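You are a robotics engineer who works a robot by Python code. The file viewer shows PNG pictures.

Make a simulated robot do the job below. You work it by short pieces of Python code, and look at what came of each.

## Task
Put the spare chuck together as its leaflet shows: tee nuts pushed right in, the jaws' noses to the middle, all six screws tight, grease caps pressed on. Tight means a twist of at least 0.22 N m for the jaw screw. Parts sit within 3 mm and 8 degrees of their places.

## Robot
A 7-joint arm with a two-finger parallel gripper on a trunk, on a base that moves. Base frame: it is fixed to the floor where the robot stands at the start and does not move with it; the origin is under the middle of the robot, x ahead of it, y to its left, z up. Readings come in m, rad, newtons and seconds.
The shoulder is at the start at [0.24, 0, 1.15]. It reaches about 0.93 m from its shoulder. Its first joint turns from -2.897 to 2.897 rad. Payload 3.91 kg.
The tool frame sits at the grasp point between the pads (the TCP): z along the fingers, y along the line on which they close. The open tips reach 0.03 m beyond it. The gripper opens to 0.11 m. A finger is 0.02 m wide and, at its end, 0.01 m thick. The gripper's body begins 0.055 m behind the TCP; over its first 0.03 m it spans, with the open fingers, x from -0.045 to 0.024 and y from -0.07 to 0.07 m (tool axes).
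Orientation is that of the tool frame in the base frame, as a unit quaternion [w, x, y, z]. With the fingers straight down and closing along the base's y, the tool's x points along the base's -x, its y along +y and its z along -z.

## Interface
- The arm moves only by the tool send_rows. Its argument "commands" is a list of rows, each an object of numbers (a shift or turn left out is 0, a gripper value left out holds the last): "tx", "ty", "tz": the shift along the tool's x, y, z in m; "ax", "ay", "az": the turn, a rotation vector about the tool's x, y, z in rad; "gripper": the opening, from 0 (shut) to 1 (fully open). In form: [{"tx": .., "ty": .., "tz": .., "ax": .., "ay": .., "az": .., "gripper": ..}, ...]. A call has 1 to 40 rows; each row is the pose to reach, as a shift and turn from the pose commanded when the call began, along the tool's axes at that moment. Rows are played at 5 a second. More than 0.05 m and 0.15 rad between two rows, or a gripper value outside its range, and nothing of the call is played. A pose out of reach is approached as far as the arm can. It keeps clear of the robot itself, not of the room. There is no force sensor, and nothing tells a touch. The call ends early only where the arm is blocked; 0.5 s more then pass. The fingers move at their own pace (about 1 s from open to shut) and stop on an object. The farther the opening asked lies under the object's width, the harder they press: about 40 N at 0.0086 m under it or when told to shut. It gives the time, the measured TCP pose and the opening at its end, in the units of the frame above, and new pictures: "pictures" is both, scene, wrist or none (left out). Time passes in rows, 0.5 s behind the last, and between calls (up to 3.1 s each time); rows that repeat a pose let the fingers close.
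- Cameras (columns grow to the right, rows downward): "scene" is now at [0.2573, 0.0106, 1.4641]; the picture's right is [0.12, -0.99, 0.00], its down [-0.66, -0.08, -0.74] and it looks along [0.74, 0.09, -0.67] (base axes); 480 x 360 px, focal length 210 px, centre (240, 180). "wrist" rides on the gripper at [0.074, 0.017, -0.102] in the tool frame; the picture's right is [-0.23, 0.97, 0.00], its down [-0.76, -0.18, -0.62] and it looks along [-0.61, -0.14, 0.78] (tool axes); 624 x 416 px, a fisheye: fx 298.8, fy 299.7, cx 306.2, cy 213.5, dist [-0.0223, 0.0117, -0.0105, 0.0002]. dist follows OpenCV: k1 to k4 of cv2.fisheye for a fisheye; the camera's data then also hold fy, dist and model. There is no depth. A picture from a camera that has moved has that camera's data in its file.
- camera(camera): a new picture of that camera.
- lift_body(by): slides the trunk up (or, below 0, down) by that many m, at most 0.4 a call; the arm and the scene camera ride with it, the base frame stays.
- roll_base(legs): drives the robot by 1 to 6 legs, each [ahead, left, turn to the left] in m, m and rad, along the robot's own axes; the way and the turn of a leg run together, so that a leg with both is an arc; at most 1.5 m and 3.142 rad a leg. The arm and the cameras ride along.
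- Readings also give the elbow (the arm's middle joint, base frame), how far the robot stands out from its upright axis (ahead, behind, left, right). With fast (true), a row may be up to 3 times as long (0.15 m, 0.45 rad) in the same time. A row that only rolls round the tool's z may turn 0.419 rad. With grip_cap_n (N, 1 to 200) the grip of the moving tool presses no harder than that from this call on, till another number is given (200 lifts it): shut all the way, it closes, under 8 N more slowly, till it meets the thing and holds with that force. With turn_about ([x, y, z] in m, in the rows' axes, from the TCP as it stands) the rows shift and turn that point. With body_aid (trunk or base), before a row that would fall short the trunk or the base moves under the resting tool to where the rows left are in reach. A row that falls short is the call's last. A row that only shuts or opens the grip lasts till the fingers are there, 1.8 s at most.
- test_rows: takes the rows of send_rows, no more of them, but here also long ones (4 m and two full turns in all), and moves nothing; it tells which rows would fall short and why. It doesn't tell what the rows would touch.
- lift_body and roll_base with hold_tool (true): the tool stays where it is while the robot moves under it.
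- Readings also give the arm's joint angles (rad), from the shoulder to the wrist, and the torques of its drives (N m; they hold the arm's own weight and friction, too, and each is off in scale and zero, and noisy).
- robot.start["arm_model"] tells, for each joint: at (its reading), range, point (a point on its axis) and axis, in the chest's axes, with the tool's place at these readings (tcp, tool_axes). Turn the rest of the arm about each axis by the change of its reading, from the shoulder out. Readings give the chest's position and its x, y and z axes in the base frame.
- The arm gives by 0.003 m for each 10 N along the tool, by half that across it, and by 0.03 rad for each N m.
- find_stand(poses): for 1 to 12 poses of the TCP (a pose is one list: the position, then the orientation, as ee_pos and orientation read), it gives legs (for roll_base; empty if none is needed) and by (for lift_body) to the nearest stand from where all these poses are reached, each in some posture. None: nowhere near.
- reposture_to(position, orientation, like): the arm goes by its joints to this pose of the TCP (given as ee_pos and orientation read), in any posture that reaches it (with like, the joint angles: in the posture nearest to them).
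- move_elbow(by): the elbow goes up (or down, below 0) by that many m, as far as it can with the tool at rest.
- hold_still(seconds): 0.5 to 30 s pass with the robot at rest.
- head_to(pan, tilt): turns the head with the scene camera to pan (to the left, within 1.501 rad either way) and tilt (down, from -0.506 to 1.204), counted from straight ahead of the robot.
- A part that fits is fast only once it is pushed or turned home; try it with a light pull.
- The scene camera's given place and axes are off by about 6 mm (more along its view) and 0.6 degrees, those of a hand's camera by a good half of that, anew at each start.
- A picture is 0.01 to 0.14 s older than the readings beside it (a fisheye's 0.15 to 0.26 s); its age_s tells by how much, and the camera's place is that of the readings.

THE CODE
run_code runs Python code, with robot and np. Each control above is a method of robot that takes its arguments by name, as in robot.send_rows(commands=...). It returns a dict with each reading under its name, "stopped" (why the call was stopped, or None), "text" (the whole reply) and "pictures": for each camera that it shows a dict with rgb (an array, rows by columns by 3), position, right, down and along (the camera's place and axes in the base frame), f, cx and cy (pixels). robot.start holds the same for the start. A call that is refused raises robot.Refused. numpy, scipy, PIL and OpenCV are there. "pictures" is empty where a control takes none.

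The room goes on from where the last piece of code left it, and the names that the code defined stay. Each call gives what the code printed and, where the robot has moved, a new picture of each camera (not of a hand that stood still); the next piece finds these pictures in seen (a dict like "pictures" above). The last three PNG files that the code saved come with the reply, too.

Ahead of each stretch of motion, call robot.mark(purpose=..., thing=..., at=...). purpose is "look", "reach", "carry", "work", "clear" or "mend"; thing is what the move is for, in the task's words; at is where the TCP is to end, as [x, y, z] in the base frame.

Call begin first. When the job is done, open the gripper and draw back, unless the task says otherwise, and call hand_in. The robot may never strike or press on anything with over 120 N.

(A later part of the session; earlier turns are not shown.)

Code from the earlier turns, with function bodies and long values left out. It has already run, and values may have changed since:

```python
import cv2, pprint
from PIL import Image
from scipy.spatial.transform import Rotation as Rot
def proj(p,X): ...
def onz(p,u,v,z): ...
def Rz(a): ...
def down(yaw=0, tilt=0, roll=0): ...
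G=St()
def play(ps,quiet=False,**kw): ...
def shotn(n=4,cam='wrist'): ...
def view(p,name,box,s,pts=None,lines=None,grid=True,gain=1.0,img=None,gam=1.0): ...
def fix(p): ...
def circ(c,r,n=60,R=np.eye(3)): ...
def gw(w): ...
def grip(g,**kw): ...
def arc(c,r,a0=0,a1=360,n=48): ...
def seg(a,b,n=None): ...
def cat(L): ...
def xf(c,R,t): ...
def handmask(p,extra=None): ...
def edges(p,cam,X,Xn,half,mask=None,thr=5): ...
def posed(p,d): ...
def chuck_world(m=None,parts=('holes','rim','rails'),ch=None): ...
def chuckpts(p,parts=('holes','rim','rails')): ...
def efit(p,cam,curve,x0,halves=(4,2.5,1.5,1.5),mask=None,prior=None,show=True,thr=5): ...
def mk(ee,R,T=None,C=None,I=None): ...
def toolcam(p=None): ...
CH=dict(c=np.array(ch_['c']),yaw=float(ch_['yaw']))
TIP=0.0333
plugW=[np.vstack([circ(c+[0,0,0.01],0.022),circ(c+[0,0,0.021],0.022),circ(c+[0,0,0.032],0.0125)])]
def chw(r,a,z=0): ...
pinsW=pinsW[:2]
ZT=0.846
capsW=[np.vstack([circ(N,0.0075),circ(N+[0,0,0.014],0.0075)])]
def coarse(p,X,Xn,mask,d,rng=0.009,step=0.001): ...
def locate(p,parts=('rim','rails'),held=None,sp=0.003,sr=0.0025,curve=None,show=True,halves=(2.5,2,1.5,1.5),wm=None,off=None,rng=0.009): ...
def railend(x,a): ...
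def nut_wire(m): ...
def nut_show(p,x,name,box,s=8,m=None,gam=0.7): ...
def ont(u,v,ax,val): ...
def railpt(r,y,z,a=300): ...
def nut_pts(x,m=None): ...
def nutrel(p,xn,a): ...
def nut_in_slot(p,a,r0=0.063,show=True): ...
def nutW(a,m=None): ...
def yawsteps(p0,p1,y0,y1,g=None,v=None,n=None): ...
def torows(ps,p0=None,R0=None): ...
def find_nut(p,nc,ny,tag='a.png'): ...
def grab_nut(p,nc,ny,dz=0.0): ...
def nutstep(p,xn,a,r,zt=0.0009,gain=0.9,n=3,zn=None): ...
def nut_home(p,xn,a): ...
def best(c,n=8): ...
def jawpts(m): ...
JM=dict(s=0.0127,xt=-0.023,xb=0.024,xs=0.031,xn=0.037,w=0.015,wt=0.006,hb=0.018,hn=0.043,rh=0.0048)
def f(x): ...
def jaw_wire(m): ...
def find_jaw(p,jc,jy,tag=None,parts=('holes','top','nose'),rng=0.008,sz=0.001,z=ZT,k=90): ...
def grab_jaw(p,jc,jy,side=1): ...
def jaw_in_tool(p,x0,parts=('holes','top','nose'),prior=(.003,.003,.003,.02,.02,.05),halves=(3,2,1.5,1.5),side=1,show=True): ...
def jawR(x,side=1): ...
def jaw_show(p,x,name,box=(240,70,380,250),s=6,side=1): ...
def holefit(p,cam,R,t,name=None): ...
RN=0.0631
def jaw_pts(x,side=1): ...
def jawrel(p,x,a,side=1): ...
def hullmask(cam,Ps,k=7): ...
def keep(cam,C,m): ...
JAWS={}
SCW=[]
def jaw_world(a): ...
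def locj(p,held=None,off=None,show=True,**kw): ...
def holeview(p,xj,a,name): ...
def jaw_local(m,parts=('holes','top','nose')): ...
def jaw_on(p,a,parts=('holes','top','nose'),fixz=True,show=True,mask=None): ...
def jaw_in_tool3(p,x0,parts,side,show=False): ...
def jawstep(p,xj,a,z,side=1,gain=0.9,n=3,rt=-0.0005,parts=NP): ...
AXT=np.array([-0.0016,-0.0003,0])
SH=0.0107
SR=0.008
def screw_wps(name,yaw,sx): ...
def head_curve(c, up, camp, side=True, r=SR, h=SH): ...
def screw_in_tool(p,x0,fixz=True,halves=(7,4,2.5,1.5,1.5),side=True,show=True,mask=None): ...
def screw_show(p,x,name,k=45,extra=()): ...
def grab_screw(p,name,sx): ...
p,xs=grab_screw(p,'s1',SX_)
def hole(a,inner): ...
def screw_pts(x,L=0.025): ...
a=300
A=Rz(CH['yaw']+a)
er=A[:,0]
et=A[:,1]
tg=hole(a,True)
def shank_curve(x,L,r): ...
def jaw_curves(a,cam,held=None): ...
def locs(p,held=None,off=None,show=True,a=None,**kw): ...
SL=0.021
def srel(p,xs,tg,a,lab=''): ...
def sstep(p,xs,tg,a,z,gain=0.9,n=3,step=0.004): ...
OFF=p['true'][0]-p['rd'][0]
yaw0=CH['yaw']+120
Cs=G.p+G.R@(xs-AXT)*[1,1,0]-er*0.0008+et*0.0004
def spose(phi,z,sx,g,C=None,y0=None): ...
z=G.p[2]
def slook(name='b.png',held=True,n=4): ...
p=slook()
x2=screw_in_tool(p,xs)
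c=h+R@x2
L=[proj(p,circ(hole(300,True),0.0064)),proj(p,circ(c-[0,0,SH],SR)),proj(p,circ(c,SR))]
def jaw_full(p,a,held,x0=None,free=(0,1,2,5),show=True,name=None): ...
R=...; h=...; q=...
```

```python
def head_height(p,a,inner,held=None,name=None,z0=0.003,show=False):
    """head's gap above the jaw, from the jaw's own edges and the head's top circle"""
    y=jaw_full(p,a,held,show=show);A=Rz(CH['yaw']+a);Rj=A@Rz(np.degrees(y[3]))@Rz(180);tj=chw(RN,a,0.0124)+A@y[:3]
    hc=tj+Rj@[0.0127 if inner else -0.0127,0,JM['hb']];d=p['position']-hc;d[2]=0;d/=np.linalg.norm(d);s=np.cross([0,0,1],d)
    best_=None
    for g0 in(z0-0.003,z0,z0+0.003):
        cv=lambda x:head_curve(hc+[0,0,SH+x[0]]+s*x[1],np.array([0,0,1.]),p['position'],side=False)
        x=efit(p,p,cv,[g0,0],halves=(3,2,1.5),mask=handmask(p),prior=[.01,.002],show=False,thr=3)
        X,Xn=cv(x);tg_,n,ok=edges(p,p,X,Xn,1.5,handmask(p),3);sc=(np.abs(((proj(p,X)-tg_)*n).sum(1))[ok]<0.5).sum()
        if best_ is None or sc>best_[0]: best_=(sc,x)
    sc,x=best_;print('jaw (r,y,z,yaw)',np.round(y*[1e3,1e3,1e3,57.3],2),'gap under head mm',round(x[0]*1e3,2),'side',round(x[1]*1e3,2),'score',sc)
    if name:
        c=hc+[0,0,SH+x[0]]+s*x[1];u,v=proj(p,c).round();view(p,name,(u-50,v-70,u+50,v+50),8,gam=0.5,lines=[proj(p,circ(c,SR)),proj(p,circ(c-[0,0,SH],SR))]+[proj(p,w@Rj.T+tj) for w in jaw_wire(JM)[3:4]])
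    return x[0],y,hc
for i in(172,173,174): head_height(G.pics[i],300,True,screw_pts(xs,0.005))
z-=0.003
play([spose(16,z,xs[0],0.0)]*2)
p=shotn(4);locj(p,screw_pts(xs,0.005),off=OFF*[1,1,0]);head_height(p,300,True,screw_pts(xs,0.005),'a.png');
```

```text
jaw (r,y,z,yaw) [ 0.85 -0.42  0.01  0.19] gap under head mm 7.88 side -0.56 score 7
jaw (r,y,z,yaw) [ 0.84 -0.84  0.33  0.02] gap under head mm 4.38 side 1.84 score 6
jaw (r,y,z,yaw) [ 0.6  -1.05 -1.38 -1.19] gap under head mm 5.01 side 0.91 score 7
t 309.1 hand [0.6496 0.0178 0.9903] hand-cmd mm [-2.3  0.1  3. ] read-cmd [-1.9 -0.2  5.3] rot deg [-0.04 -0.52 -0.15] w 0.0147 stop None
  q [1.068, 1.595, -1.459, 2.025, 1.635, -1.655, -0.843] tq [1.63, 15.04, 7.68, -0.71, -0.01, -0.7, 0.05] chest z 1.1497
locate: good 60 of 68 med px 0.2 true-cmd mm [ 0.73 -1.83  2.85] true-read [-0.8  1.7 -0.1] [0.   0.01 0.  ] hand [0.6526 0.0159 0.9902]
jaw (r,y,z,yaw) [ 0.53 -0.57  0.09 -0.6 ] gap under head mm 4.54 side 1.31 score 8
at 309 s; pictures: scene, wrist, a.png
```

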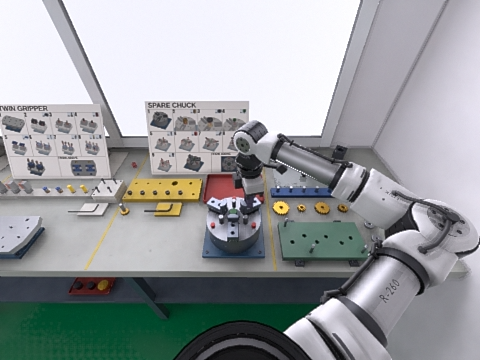

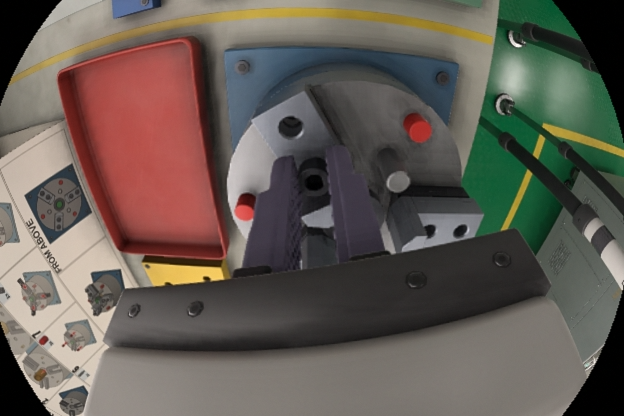

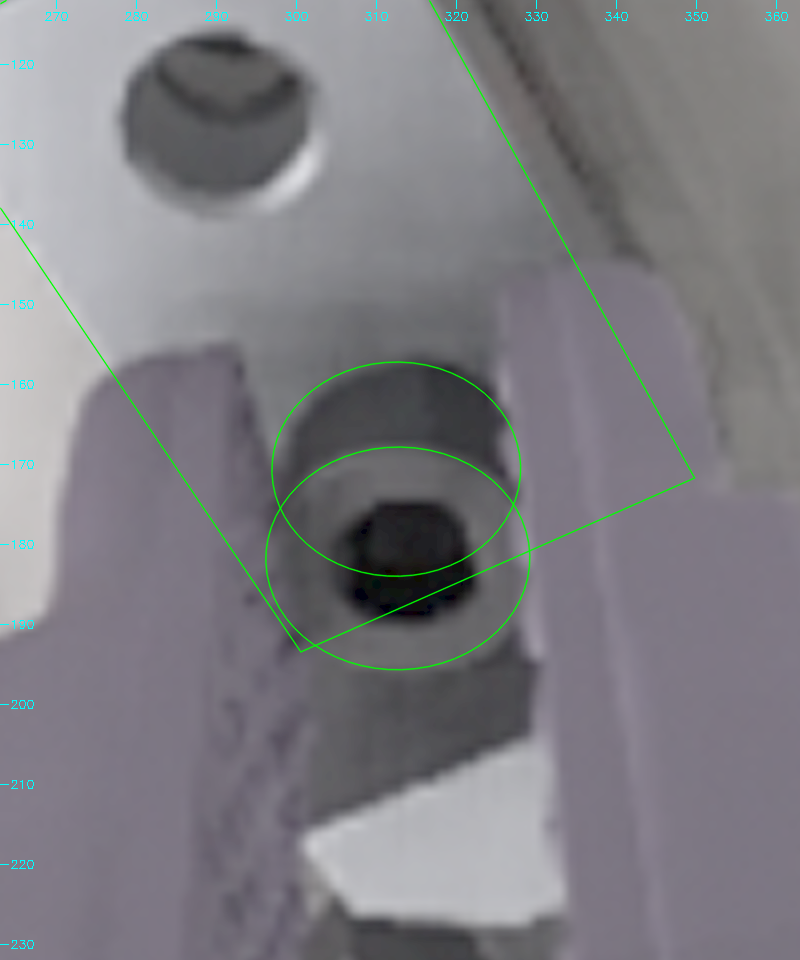

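```python
zc=z+0.003;SXS=-0.0074;OPEN=gw(0.022)
play([spose(16,zc,xs[0],0.0)],quiet=True);grip(OPEN,quiet=True)
play([spose(ph,zc,sx,OPEN) for ph,sx in((9,-0.0063),(1,-0.007),(-7,SXS),(-15,SXS),(-22,SXS),(-22,SXS))])
p=shotn(4);locj(p,None,off=OFF*[1,1,0]);gap,y,hc=head_height(p,300,True,screw_pts(np.r_[SXS,xs[1:]],0.005),'a.png')
def screw_tool(p,hc,gap):
    h,R=p['true'];x=screw_in_tool(p,R.T@(hc+[0,0,SH+gap]-h),show=False);print('screw in tool mm',np.round(x*1e3,2),'tips above jaw',round((h[2]-TIP-hc[2])*1e3,1));return x
x2=screw_tool(p,hc,gap)
```

```text
t 311.9 hand [0.653  0.0197 0.9901] hand-cmd mm [-2.4  1.  -0.2] read-cmd [-2.5  0.4  0.7] rot deg [-0.01 -0.06  0.05] w 0.0219 stop None
  q [1.054, 1.616, -1.44, 2.0, 1.667, -1.672, -1.515] tq [0.5, 16.58, 10.38, -1.11, -0.29, 0.11, 0.06] chest z 1.1361
locate: good 65 of 91 med px 0.33 true-cmd mm [ 1.28 -1.13 -3.4 ] true-read [-0.   1.4 -3.2] [ 0.01  0.01 -0.02] hand [0.6567 0.0175 0.9869]
jaw (r,y,z,yaw) [-0.36 -0.49  0.25  0.24] gap under head mm 3.24 side -0.32 score 17
screw in tool mm [-6.58  0.83 20.53] tips above jaw 1.2
at 312 s; pictures: scene, wrist, a.png
```

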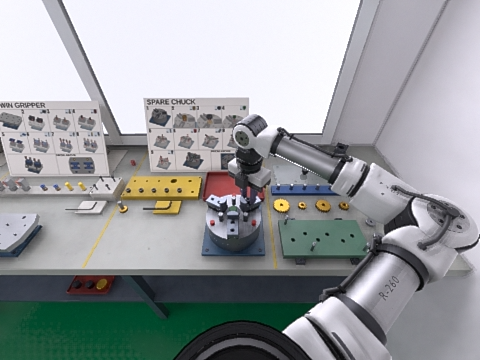

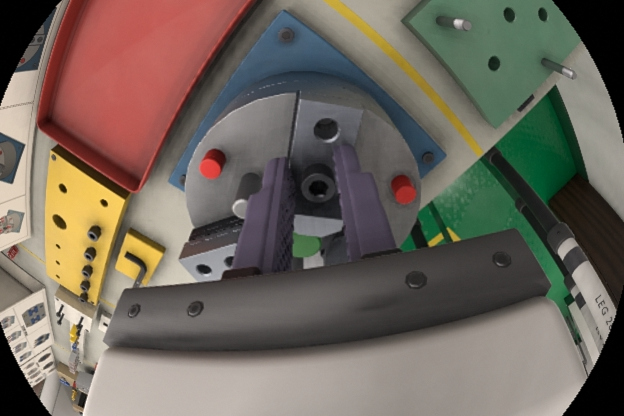

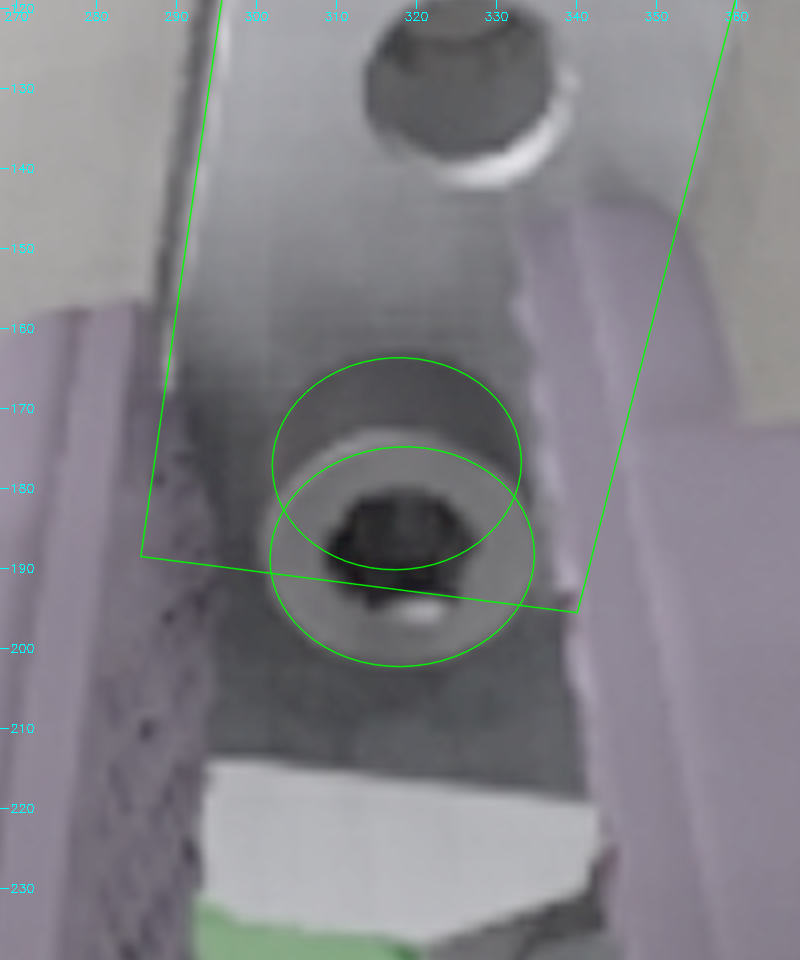

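```python
zc=0.9915
def hexang(p,x):
    """orientation (deg mod 60, about tool z) of the socket, from the outline of its dark area"""
    T=toolcam();k=30;s=np.linspace(-0.0075,0.0075,2*k+1);X,Y=np.meshgrid(s,s);uv=proj(T,np.stack([X+x[0],Y+x[1],0*X+x[2]],-1)).astype(np.float32)
    im=cv2.remap(p['rgb'],uv[...,0],uv[...,1],cv2.INTER_CUBIC).astype(float).mean(2);rr=np.hypot(X,Y)
    lo,hi=np.percentile(im[rr<0.003],50),np.percentile(im[(rr>0.0055)&(rr<0.007)],50);w=np.clip((hi-im)/(hi-lo),0,1)*(rr<0.0062);w=np.clip((w-0.25)/0.5,0,1)
    cx,cy=(w*X).sum()/w.sum(),(w*Y).sum()/w.sum();Z=(X-cx)+1j*(Y-cy);m=(w*(Z/np.maximum(abs(Z),1e-6))**6*(abs(Z)>0.0025)).sum()/w.sum()
    return np.degrees(np.angle(m))/6%60,abs(m),im,(cx,cy)
STR=[]
def stroke(first=False,lo=-22,hi=22,sx=None,press=0.002,n=4):
    sx=SXS if sx is None else sx;ps=[]
    k=int(np.ceil((hi-lo)/16));ph=np.linspace(lo,hi,k+1)
    if not first:
        ps+=[(G.p,G.R,OPEN)]+[spose(f,zc,sx,OPEN) for f in ph[::-1][1:]]+[spose(lo,zc,sx,OPEN)]
    else: ps+=[spose(lo,zc,sx,OPEN)]
    ps+=[spose(lo,zc,sx,0.0)]+[spose(f,zc-press,sx,0.0) for f in ph[1:]]+[spose(hi,zc-press,sx,0.0)]
    r=play(ps,quiet=True,fast=True);p=shotn(n);p['r']=r
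    rot=np.degrees(Rot.from_matrix(G.R.T@p['rd'][1]).as_rotvec())
    x=screw_in_tool(p,np.r_[sx,-0.0003,0.0235],show=False);an,mag,im,c=hexang(p,x);p['hex']=im;STR.append(p)
    print('t',r['time'],'w',r['grip_width'],'tq',r['joint torques'],'rot',rot.round(2),'zlag',round((r['ee_pos'][2]-G.p[2])*1e3,1),'head',np.round(x[:2]*1e3,1),'hex',round(an,1),round(mag,3),r['stopped'])
    return p
def hexsheet(L,name='a.png'):
    ims=[view(p,None,(290,150,345,215),5,gam=0.5) for p in L];n=6
    while len(ims)%n: ims.append(ims[0]*0)
    Image.fromarray(np.vstack([np.hstack(ims[i:i+n]) for i in range(0,len(ims),n)])).save(name)
p=stroke(first=True);p=stroke()
locj(p,screw_pts(np.r_[SXS,xs[1:]],0.005),off=OFF*[1,1,0]);head_height(p,300,True,screw_pts(np.r_[SXS,xs[1:]],0.005),'b.png');hexsheet(STR)
```

```text
t 313.8 w 0.0149 tq [0.71, 15.82, 8.53, -1.0, -0.03, -0.27, 0.11] rot [0.24 0.11 0.44] zlag 1.8 head [-6.8 -0.6] hex 37.7 0.023 None
t 316.9 w 0.0152 tq [1.51, 15.22, 8.13, -1.43, -0.58, -0.34, 0.1] rot [ 0.5  -0.1   0.29] zlag 3.3 head [-6.8 -0.3] hex 22.0 0.042 None
locate: good 33 of 54 med px 0.4 true-cmd mm [-0.05 -3.19 -4.18] true-read [-2.8 -0.6 -6.6] [ 0.01 -0.01  0.02] hand [0.652  0.0127 0.9853]
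jaw (r,y,z,yaw) [ 0.43 -2.1  -0.09 -2.99] gap under head mm -0.67 side 0.77 score 6
at 317 s; pictures: scene, wrist, b.png, a.png
```

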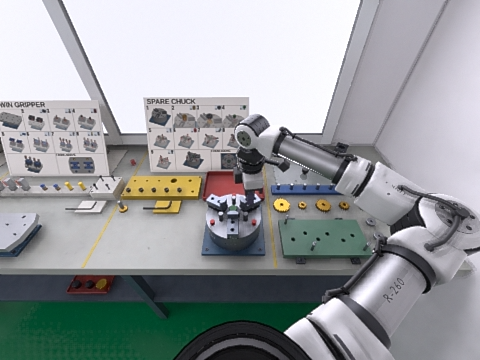

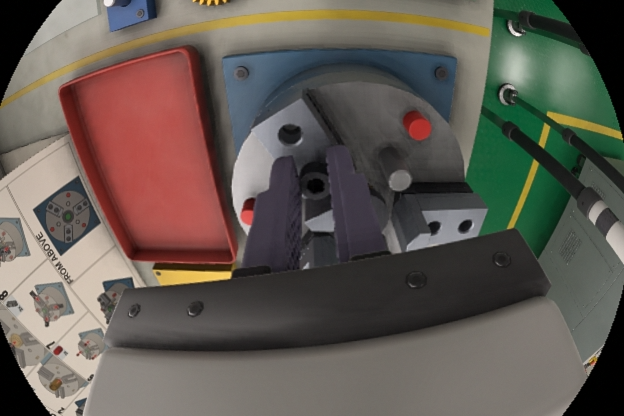

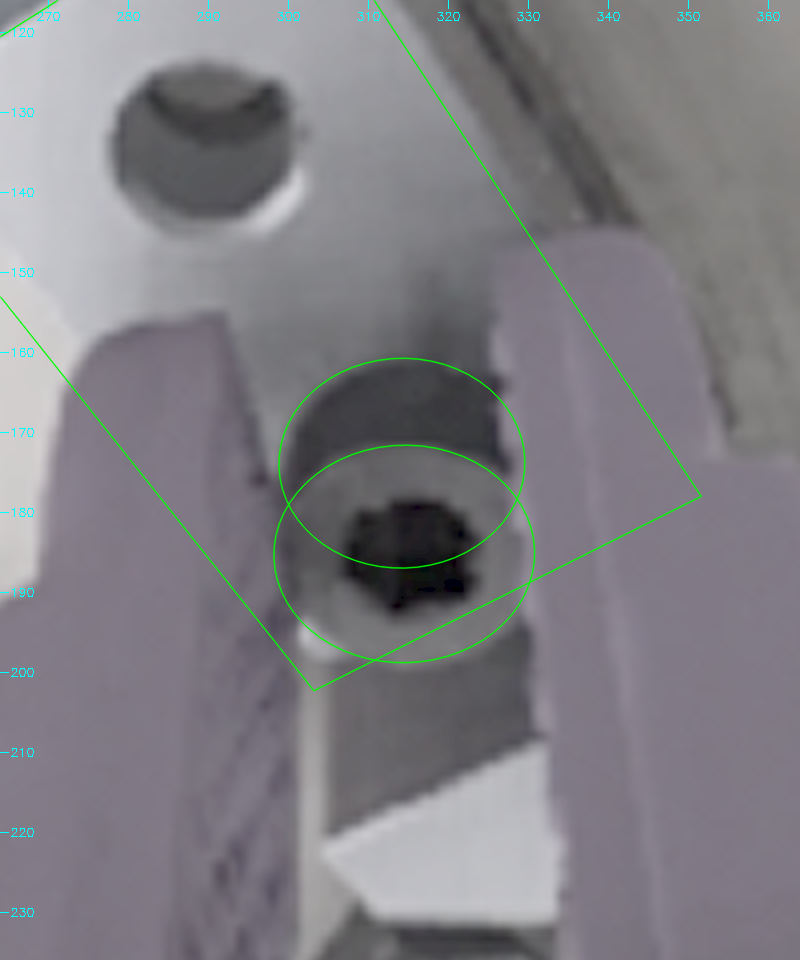

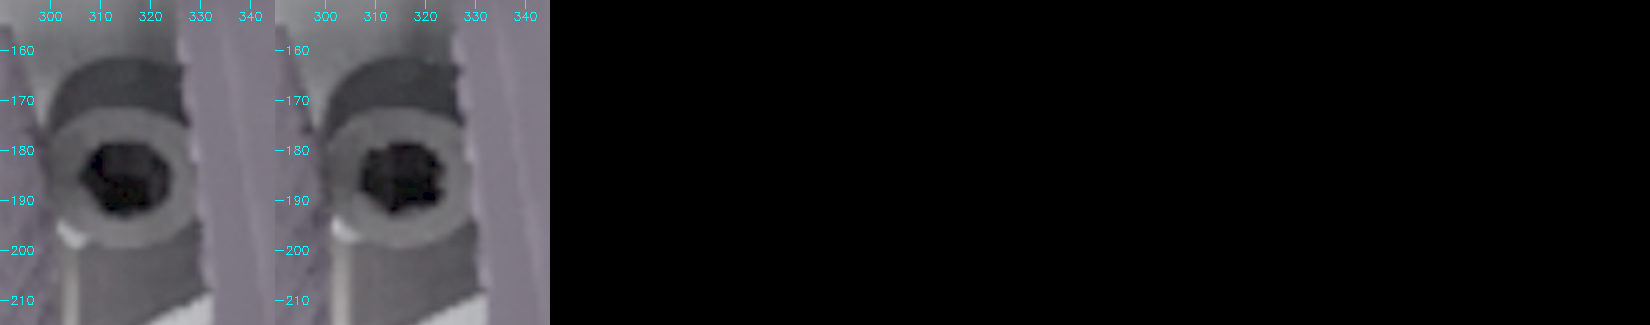

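```python
def loco(p,a,held=None,show=True,sr=0.006):
    """fix against the chuck, its caps and the two other jaws"""
    for it in range(2):
        cam=mk(*p['true']) if it else mk(p['rd'][0]+OFF*[1,1,0],p['rd'][1])
        JWs=[P for a_ in JAWS for P in jaw_world(a_)]+SCW
        C=[keep(cam,chuck_world(parts=('rim',)),hullmask(cam,plugW+pinsW+capsW+JWs,9))]
        caps=cat([arc(chw(0.0708,an,0.0135),0.00688,0,345,24) for an in(0,120,240)]);C.append(keep(cam,caps,hullmask(cam,plugW+pinsW+JWs,7)))
        C+=[jaw_curves(k,cam) for k in JAWS if k!=a]+PLATE
        if it==0: locate(p,held=held,curve=cat(C),off=OFF*[1,1,0],show=False,sr=sr,halves=(4,3,2,1.5,1.5),rng=0.006)
        else: locate(p,held=held,curve=cat(C),off=OFF*[1,1,0],show=show,sr=sr,halves=(4,3,2,1.5,1.5),rng=0.006)
PLATE=[]
hs=screw_pts(np.r_[SXS,xs[1:]],0.005)
for p in STR:
    loco(p,300,hs);head_height(p,300,True,hs,'b.png')
view(p,'a.png',(180,40,500,270),4,pts=chuckpts(p,('rim',)),gam=0.7,lines=[proj(p,w@Rz(JAWS[k][1]).T+JAWS[k][0]) for w in jaw_wire(JM) for k in JAWS]+[proj(p,circ(chw(0.0708,an,0.0135),0.00688)) for an in(0,240)]);
```

```text
locate: good 75 of 120 med px 0.32 true-cmd mm [ 0.61 -2.48 -1.36] true-read [ 0.1 -0.2 -2.6] [ 0.15 -0.13  0.66] hand [0.6527 0.0134 0.9881]
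locate: good 75 of 120 med px 0.32 true-cmd mm [ 0.61 -2.48 -1.36] true-read [ 0.1 -0.2 -2.6] [ 0.15 -0.13  0.66] hand [0.6527 0.0134 0.9881]
jaw (r,y,z,yaw) [-0.52 -0.58 -1.85 -1.34] gap under head mm 2.34 side 1.24 score 5
locate: good 47 of 87 med px 0.47 true-cmd mm [-0.06 -3.28 -3.38] true-read [-2.8 -0.7 -5.8] [ 0.13 -0.13  0.33] hand [0.652  0.0126 0.9861]
locate: good 47 of 87 med px 0.47 true-cmd mm [-0.06 -3.28 -3.38] true-read [-2.8 -0.7 -5.8] [ 0.13 -0.13  0.33] hand [0.652  0.0126 0.9861]
jaw (r,y,z,yaw) [ 0.09 -0.9  -1.24 -3.5 ] gap under head mm 0.12 side -0.82 score 5
at 317 s; pictures: b.png, a.png
```

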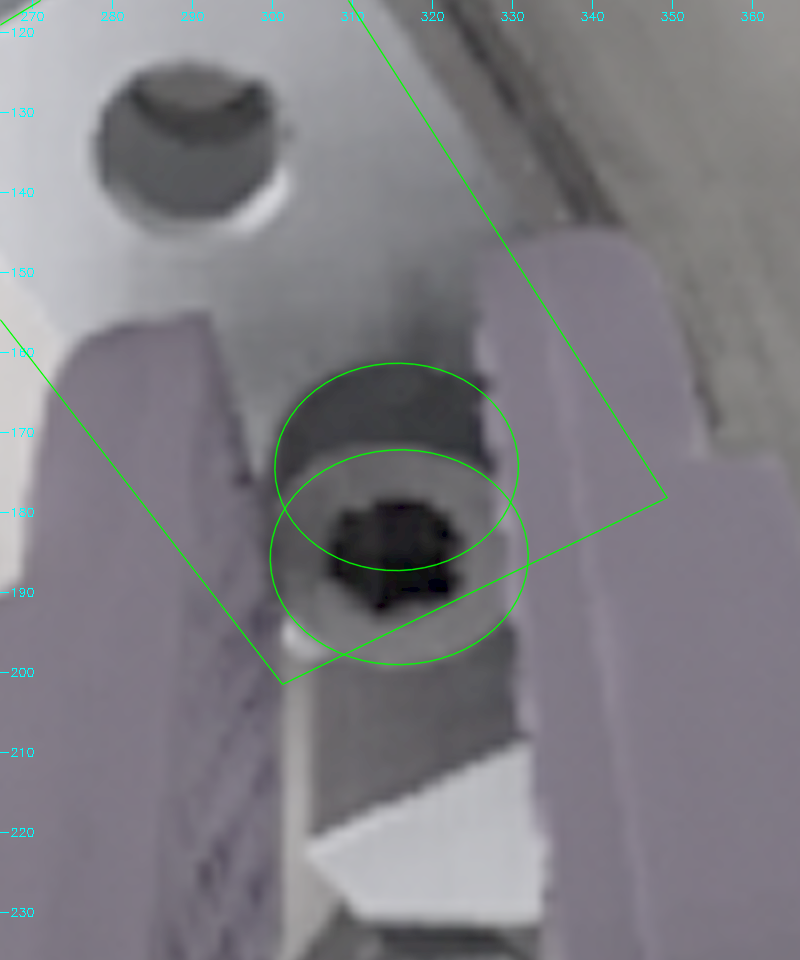

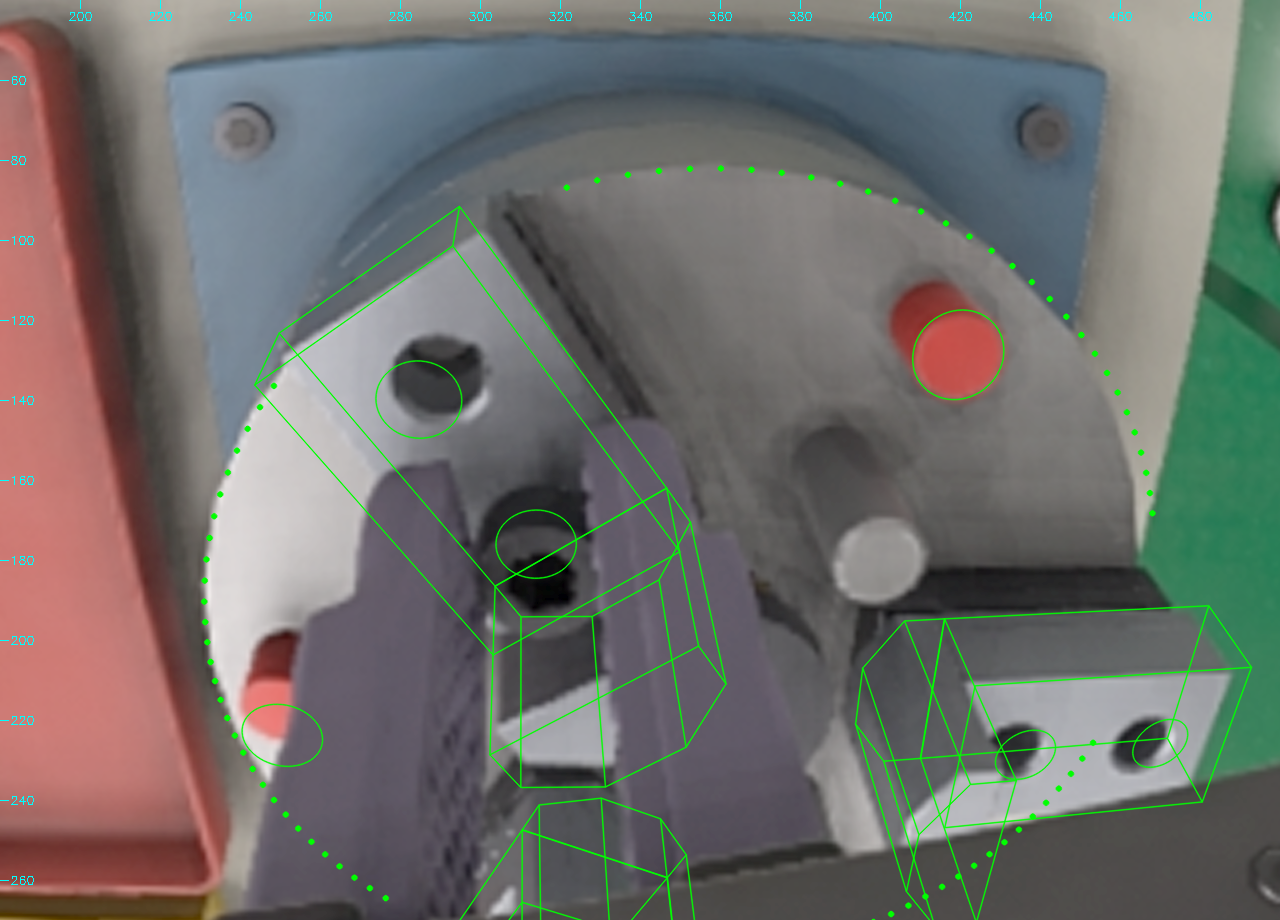

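```python
p=shotn(4);print(p.get('age_s'));loco(p,300,hs);head_height(p,300,True,hs,'b.png');print(p['rd'][0]-G.p)
view(p,'a.png',(180,40,500,270),4,pts=chuckpts(p,('rim',)),gam=0.7,lines=[proj(p,w@Rz(JAWS[k][1]).T+JAWS[k][0]) for w in jaw_wire(JM) for k in JAWS]+[proj(p,circ(chw(0.0708,an,0.0135),0.00688)) for an in(0,240)]);
print(np.abs(p['rgb'].astype(float)-STR[-1]['rgb']).mean())
```

```text
0.224
locate: good 50 of 87 med px 0.42 true-cmd mm [-0.04 -3.25 -3.4 ] true-read [-2.8 -0.7 -5.8] [ 0.13 -0.11  0.31] hand [0.6521 0.0126 0.9861]
locate: good 52 of 86 med px 0.42 true-cmd mm [-0.04 -3.26 -3.44] true-read [-2.8 -0.7 -5.8] [ 0.13 -0.11  0.3 ] hand [0.6521 0.0126 0.9861]
jaw (r,y,z,yaw) [ 0.09 -0.69 -1.4  -3.87] gap under head mm -0.59 side 0.27 score 6
[-0.001   0.001   0.0024]
2.050569372534517
at 317 s; pictures: b.png, a.png
```

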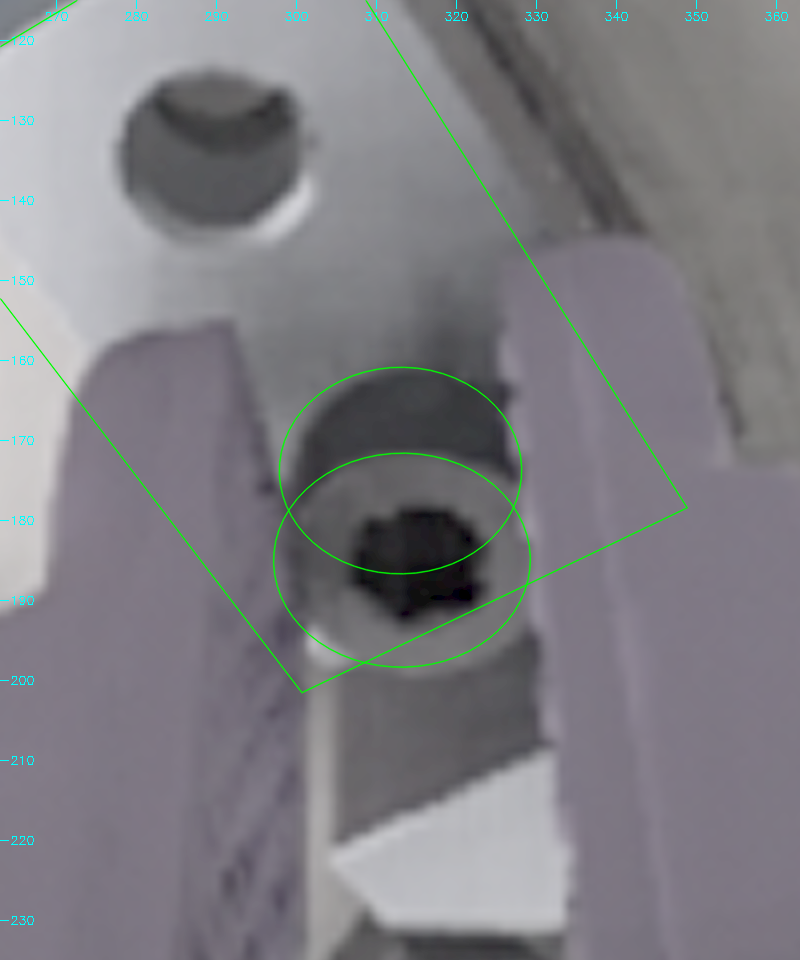

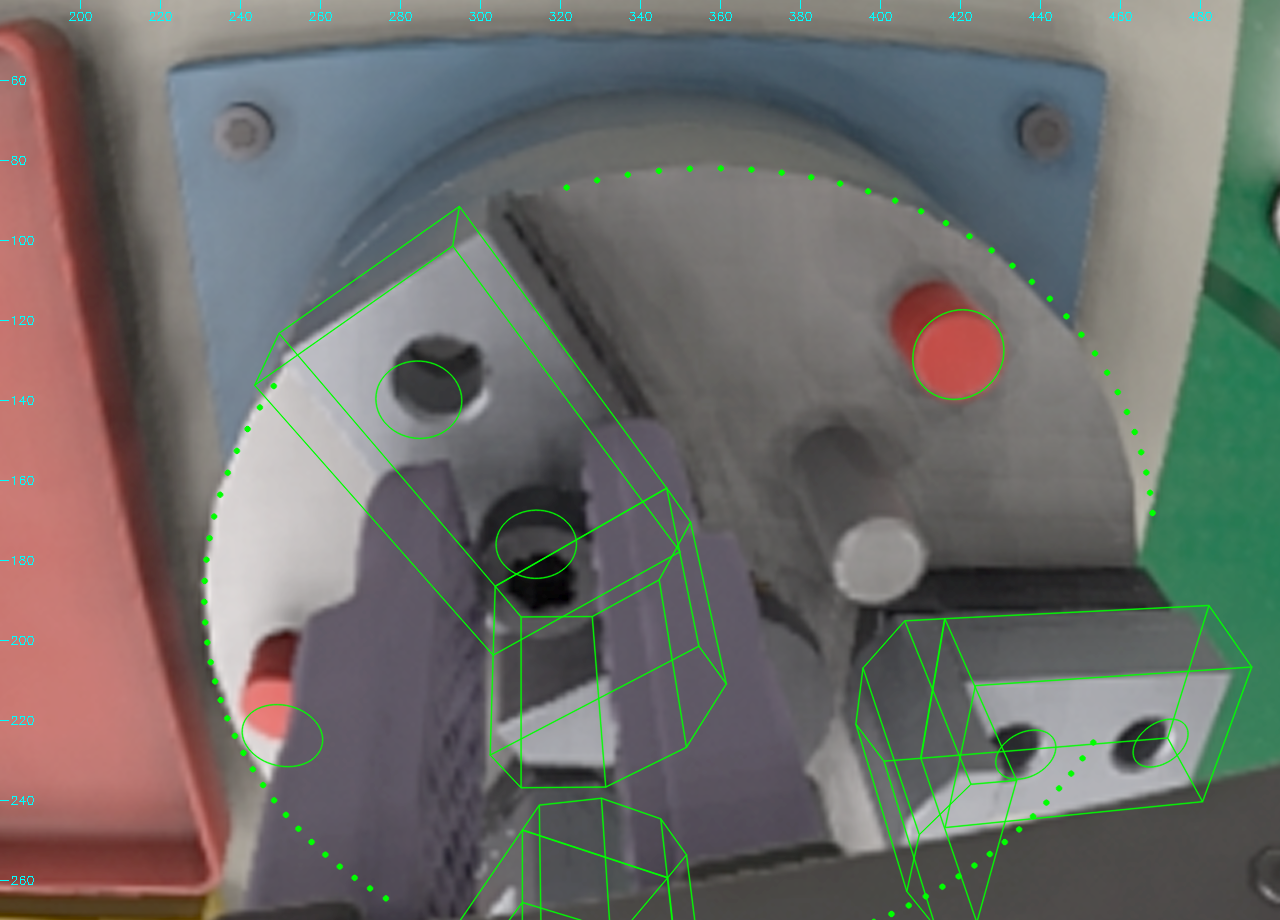

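```python
def plate_curve(x):
    hw,z=x[0],x[1];P=np.array([[hw,hw,z],[-hw,hw,z],[-hw,-hw,z],[hw,-hw,z],[hw,hw,z]])
    return xf(cat([seg(P[i],P[i+1],30) for i in range(4)]),Rz(CH['yaw']),CH['c'])
def bolt_curve(x): return xf(cat([arc([i*x[0],j*x[0],x[1]],x[2],0,330,12) for i in(-1,1) for j in(-1,1)]),Rz(CH['yaw']),CH['c'])
BODY=[np.vstack([circ(CH['c'],0.086,40),circ(CH['c']-[0,0,0.07],0.086,40)])]
q=G.pics[170];c1=onz(q,244,33,ZT+0.01);print(Rz(CH['yaw']).T@(c1-CH['c']))
good=[G.pics[i] for i in(143,144,146,167,168,169,170,173)];print([g_.get('score') for g_ in good])
from scipy.optimize import least_squares
def multifit(pics,curve,x0,halves,maskf):
    x=np.array(x0,float)
    for half in halves:
        E=[edges(q,q,*curve(x),half,maskf(q)) for q in pics]
        f=lambda x:np.concatenate([((proj(q,curve(x)[0][ok])-tg_[ok])*n[ok]).sum(1) for q,(tg_,n,ok) in zip(pics,E)])
        s=least_squares(f,x,x_scale=1e-3,loss='cauchy',f_scale=max(.4,half/4));x=s.x
    print(np.round(x*1e3,2),len(s.fun),np.median(np.abs(s.fun)));return x
mf=lambda q:handmask(q)|hullmask(q,BODY+[P for k in JAWS for P in jaw_world(k)],7)
view(q,'a.png',(180,10,480,200),4,pts=proj(q,plate_curve([0.1,-0.067])[0]));
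```

```text
[ 0.095  -0.09   -0.0667]
[np.int64(72), np.int64(70), np.int64(74), np.int64(85), np.int64(85), np.int64(85), np.int64(82), np.int64(91)]
at 317 s; pictures: a.png
```

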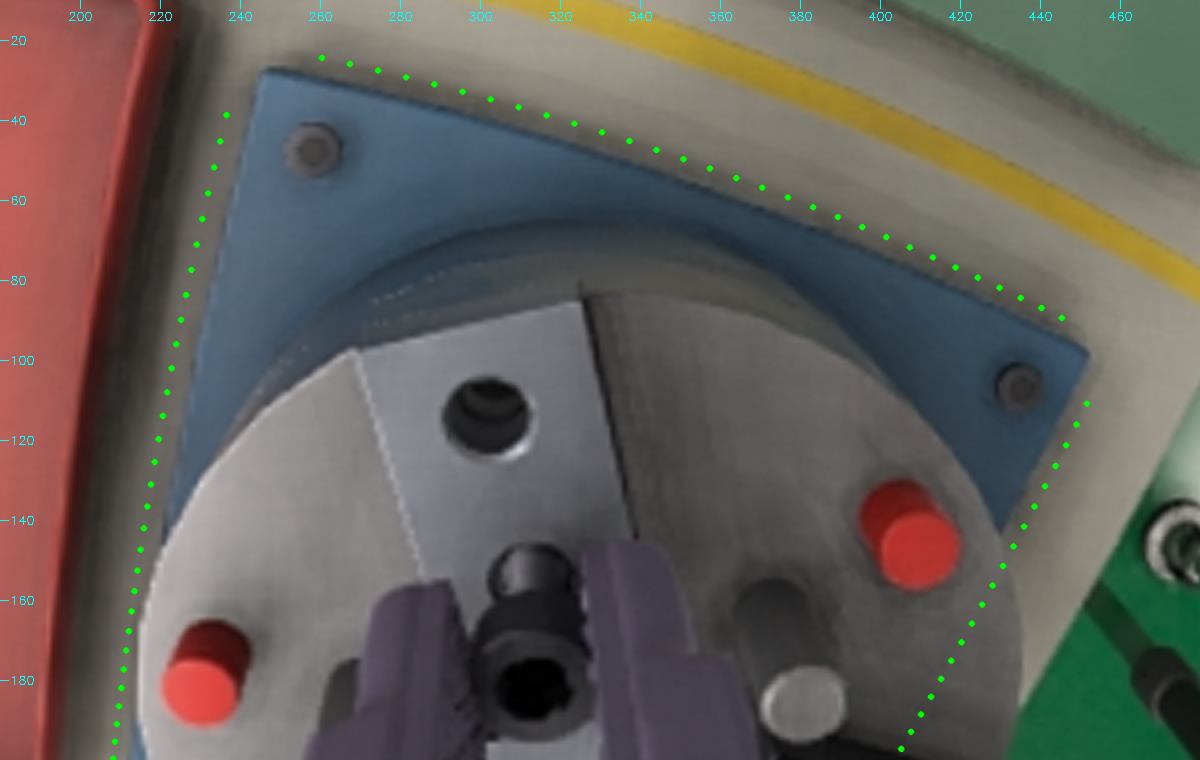

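```python
more=[G.pics[i] for i in(112,114,116,122,124,126,133,135,137)]
xp=multifit(good+more,plate_curve,[0.094,-0.066],(5,3,2,1.5),mf)
pin_curve=lambda x:cat([arc(chw(0.0425,an,x[0]),x[1],0,345,20) for an in(0,120,240)])
xpin=multifit([g_ for g_ in G.pics[140:173] if g_.get('score',0)>65 and g_['cam']=='wrist'],pin_curve,[0.03,0.0063],(3,2,1.5),lambda q:handmask(q)|hullmask(q,[P for k in JAWS for P in jaw_world(k)],7))
def loco(p,a,held=None,show=True,sr=0.003,rng=0.005,off=None):
    """fix against the chuck, its plate, caps, pins and the other jaws"""
    off=OFF*[1,1,0] if off is None else off
    for it in range(2):
        cam=mk(*p['true']) if it else mk(p['rd'][0]+off,p['rd'][1])
        JWs=[P for a_ in JAWS for P in jaw_world(a_)]+SCW
        C=[keep(cam,chuck_world(parts=('rim',)),hullmask(cam,plugW+pinsW+capsW+JWs,9))]
        caps=cat([arc(chw(0.0708,an,0.0135),0.00688,0,345,24) for an in(0,120,240)]);C.append(keep(cam,caps,hullmask(cam,plugW+pinsW+JWs,7)))
        C.append(keep(cam,pin_curve(xpin),hullmask(cam,JWs,7)));C.append(keep(cam,plate_curve(xp),hullmask(cam,BODY+JWs,9)))
        C+=[jaw_curves(k,cam) for k in JAWS if k!=a]
        import io,contextlib
        with contextlib.redirect_stdout(io.StringIO()): locate(p,held=held,curve=cat(C),off=off,show=False,sr=sr,halves=(3,2,1.5,1.5),rng=rng)
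    if show or p['med']>0.35: print('fix: good',p['score'],'med',round(p['med'],2),'true-cmd',np.round(p['dv'][:3]*1e3,1),'true-read',np.round((p['true'][0]-p['rd'][0])*1e3,1),'z',round(p['true'][0][2],4))
    p['C']=cat(C);return p['true']
for q in [G.pics[i] for i in(173,174,175,176)]+STR+[p]:
    loco(q,300,hs);head_height(q,300,True,hs,'b.png')
view(p,'a.png',(180,40,500,270),4,pts=proj(p,p['C'][0]),gam=0.7,lines=[proj(p,w@Rz(JAWS[300][1]).T+JAWS[300][0]) for w in jaw_wire(JM)]);
```

```text
[ 95.77 -68.86] 469 0.24047462454101948
[29.49  6.77] 421 0.4979650834859957
fix: good 140 med 0.22 true-cmd [ 1.  -2.4  2.4] true-read [ 4.  -2.7 -0.8] z 0.9927
jaw (r,y,z,yaw) [ 0.85 -0.81  0.31  0.01] gap under head mm 5.52 side 0.43 score 7
fix: good 102 med 0.39 true-cmd [ 0.5 -2.  -1.5] true-read [ 2.1 -3.6 -1.6] z 0.9888
jaw (r,y,z,yaw) [ 0.64 -1.1  -1.54 -1.12] gap under head mm 5.04 side 0.98 score 7
fix: good 123 med 0.3 true-cmd [ 0.7 -1.8  2.3] true-read [ 3.  -1.9 -0.7] z 0.9896
jaw (r,y,z,yaw) [ 0.51 -0.59 -0.24 -0.44] gap under head mm 4.43 side 1.45 score 8
fix: good 123 med 0.25 true-cmd [ 1.7 -1.2 -3. ] true-read [ 4.1 -2.2 -2.8] z 0.9873
jaw (r,y,z,yaw) [-0.05 -0.25  0.57  0.21] gap under head mm 3.24 side -0.31 score 15
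fix: good 94 med 0.4 true-cmd [ 0.6 -2.4 -2.3] true-read [ 3.9 -3.8 -3.5] z 0.9872
jaw (r,y,z,yaw) [-0.52 -0.66 -2.84 -1.88] gap under head mm 3.27 side 0.18 score 6
fix: good 66 med 0.44 true-cmd [-0.3 -3.3 -2.7] true-read [ 0.8 -4.3 -5.1] z 0.9868
jaw (r,y,z,yaw) [-0.3  -1.13 -1.67 -2.89] gap under head mm 1.13 side -0.74 score 6
fix: good 64 med 0.43 true-cmd [-0.2 -3.3 -2.6] true-read [ 0.8 -4.4 -5. ] z 0.9869
jaw (r,y,z,yaw) [-0.04  0.76 -1.26 -3.1 ] gap under head mm -1.57 side -0.82 score 5
at 317 s; pictures: b.png, a.png
```

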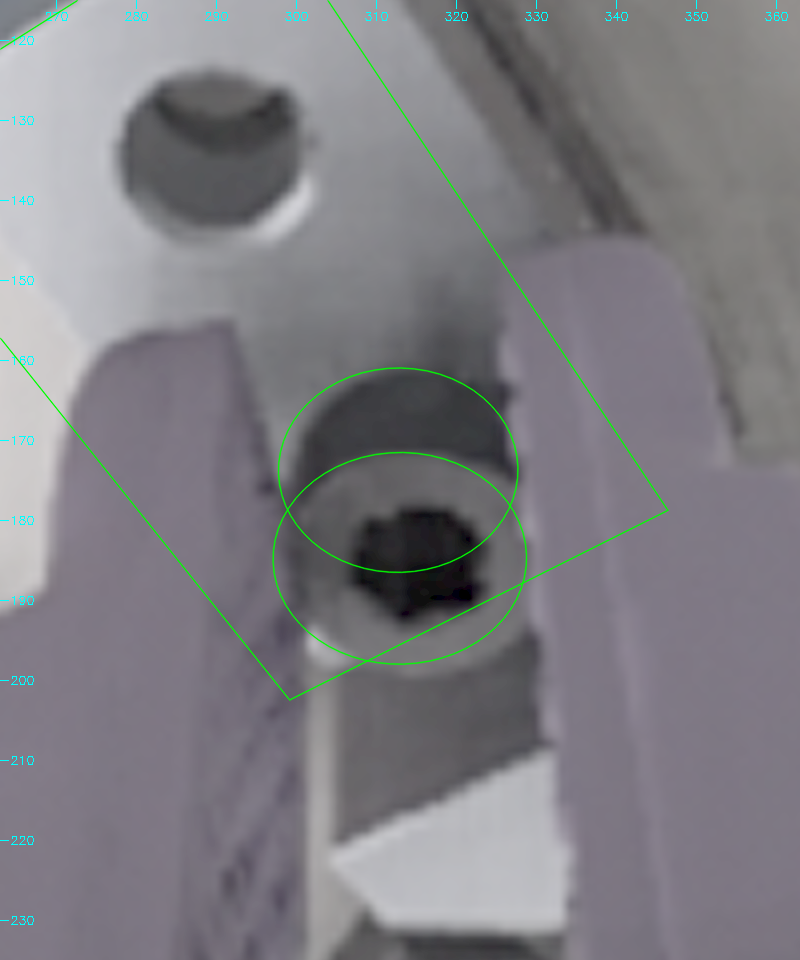

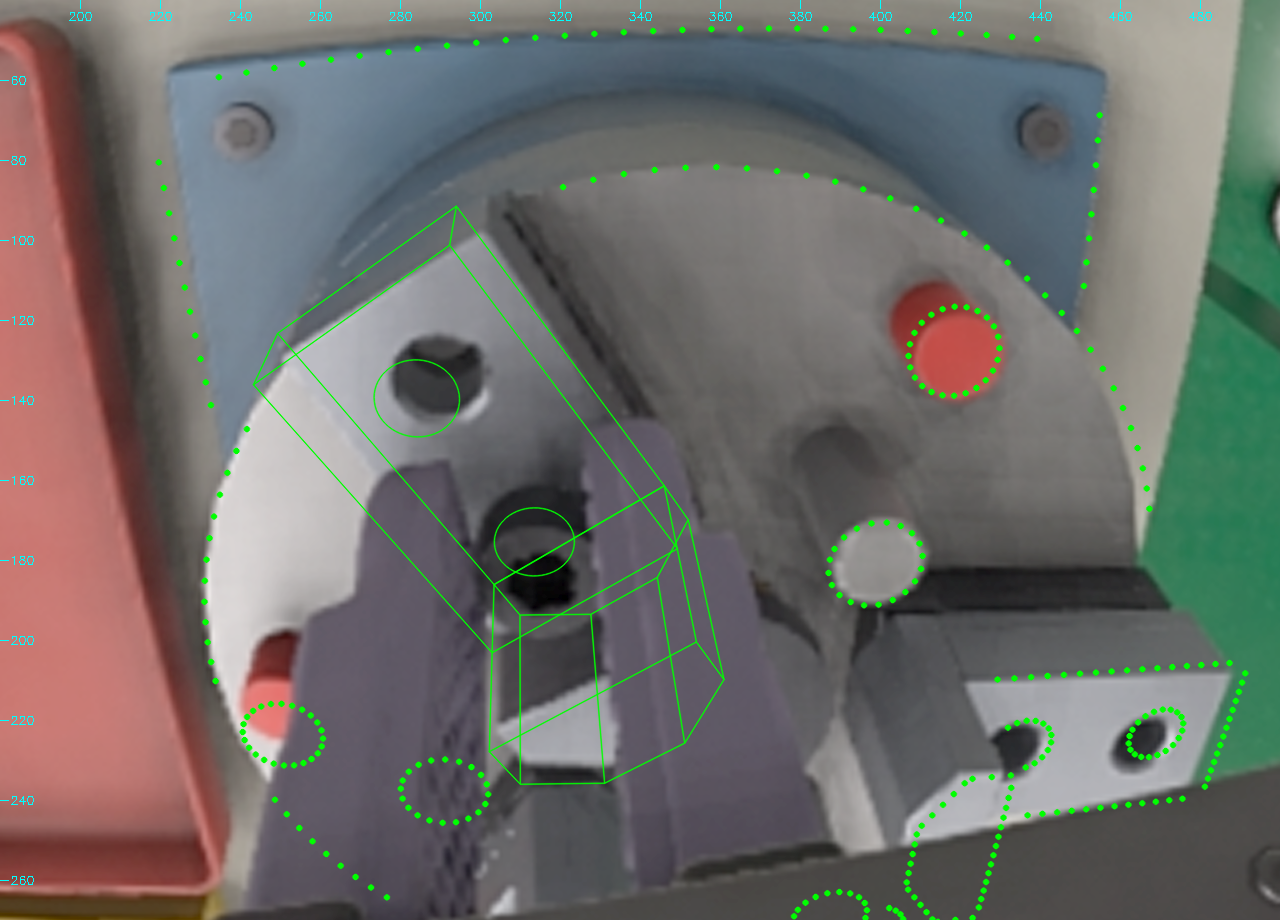

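```python
def fixyaw(p,C,held,off,rng=0.005,yaws=(0,),sp=0.003,sr=0.002,sy=0.02):
    X,Xn=C;mask=handmask(p,held);dr=np.r_[p['rd'][0]-p['ee']+off,Rot.from_matrix(p['rd'][1]@p['R'].T).as_rotvec()];best_=None
    for yw in yaws:
        d=dr.copy();d[5]+=np.radians(yw);d[:3]+=coarse(p,X,Xn,mask,d,rng);dp=np.r_[d[:3],dr[3:5],d[5]]
        for half in(3,2,1.5,1.5):
            tg_,n,ok=edges(p,mk(*posed(p,d)),X,Xn,half,mask);sc=max(0.7,half/2.5)
            def f(d):
                e=((proj(mk(*posed(p,d)),X[ok])-tg_[ok])*n[ok]).sum(1)/0.6
                return np.r_[np.sign(e)*sc*np.sqrt(np.log1p((e/sc)**2)),(d-dp)/np.array([sp,sp,sp,sr,sr,sy])]
            d=least_squares(f,d,x_scale=1e-3,max_nfev=12).x
        e=np.abs(((proj(mk(*posed(p,d)),X[ok])-tg_[ok])*n[ok]).sum(1));s=(e<0.5).sum()
        if best_ is None or s>best_[0]: best_=(s,d,np.median(e))
    p['score'],p['dv'],p['med']=best_;fix(p);p['true']=posed(p,p['dv']);p['dyaw']=np.degrees(p['dv'][3:]-dr[3:])
def loco(p,a,held=None,show=True,off=None,yaws=(0,),rng=0.005):
    off=OFF*[1,1,0] if off is None else off
    cam=mk(p['rd'][0]+off,p['rd'][1]);JWs=[P for a_ in JAWS for P in jaw_world(a_)]+SCW
    C=[keep(cam,chuck_world(parts=('rim',)),hullmask(cam,plugW+pinsW+capsW+JWs,11))]
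    caps=cat([arc(chw(0.0708,an,0.0135),0.00688,0,345,24) for an in(0,120,240)]);C.append(keep(cam,caps,hullmask(cam,plugW+pinsW+JWs,7)))
    C.append(keep(cam,pin_curve(xpin),hullmask(cam,JWs,7)));C.append(keep(cam,plate_curve(xp),hullmask(cam,BODY+JWs,11)))
    C+=[jaw_curves(k,cam) for k in JAWS if k!=a];p['C']=cat(C)
    fixyaw(p,p['C'],held,off,rng,yaws)
    if show or p['med']>0.35: print('fix: good',p['score'],'med',round(p['med'],2),'true-cmd',np.round(p['dv'][:3]*1e3,1),'true-read',np.round((p['true'][0]-p['rd'][0])*1e3,1),'rot',p['dyaw'].round(2),'z',round(p['true'][0][2],4))
    return p['true']
for q in [G.pics[i] for i in(173,174,175,176)]+STR+[p]:
    loco(q,300,hs,yaws=(-2,-1,0,1,2));head_height(q,300,True,hs,'b.png')
view(p,'a.png',(180,40,500,270),4,pts=proj(p,p['C'][0]),gam=0.7,lines=[proj(p,w@Rz(JAWS[300][1]).T+JAWS[300][0]) for w in jaw_wire(JM)]);
```

```text
fix: good 140 med 0.25 true-cmd [ 1.  -2.4  2.3] true-read [ 4.  -2.7 -0.8] rot [ 0.07 -0.01  0.03] z 0.9927
jaw (r,y,z,yaw) [ 0.86 -0.81  0.31  0.05] gap under head mm 5.49 side 0.42 score 7
fix: good 115 med 0.33 true-cmd [ 1.  -1.5 -0.8] true-read [ 2.5 -3.2 -0.9] rot [ 0.07 -0.08  0.77] z 0.9895
jaw (r,y,z,yaw) [ 0.58 -0.36 -0.77 -0.48] gap under head mm 5.06 side 0.79 score 6
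fix: good 126 med 0.26 true-cmd [ 0.6 -1.8  1.9] true-read [ 2.8 -1.9 -1.1] rot [ 0.04  0.07 -0.24] z 0.9892
jaw (r,y,z,yaw) [ 0.43 -0.8  -0.7  -0.69] gap under head mm 4.43 side 1.46 score 8
fix: good 124 med 0.25 true-cmd [ 1.6 -1.1 -3.1] true-read [ 4.  -2.2 -2.9] rot [-0.1  -0.09 -0.09] z 0.9872
jaw (r,y,z,yaw) [-0.13 -0.27  0.48  0.16] gap under head mm 3.24 side -0.33 score 16
fix: good 141 med 0.31 true-cmd [ 1.1 -1.8 -0.6] true-read [ 4.3 -3.2 -1.9] rot [ 0.1  -0.12  1.41] z 0.9889
jaw (r,y,z,yaw) [-0.72  0.28 -1.13 -0.61] gap under head mm 2.34 side 1.24 score 5
fix: good 131 med 0.31 true-cmd [ 1.2 -2.4  0.2] true-read [ 2.2 -3.4 -2.2] rot [0.07 0.02 2.7 ] z 0.9897
jaw (r,y,z,yaw) [-0.8  -0.18 -1.17 -0.81] gap under head mm 2.44 side 1.47 score 7
fix: good 128 med 0.32 true-cmd [ 1.2 -2.4  0.3] true-read [ 2.2 -3.4 -2.1] rot [ 0.06 -0.01  2.73] z 0.9898
jaw (r,y,z,yaw) [-0.8  -0.17 -1.01 -0.8 ] gap under head mm 2.5 side 1.41 score 7
at 317 s; pictures: b.png, a.png
```

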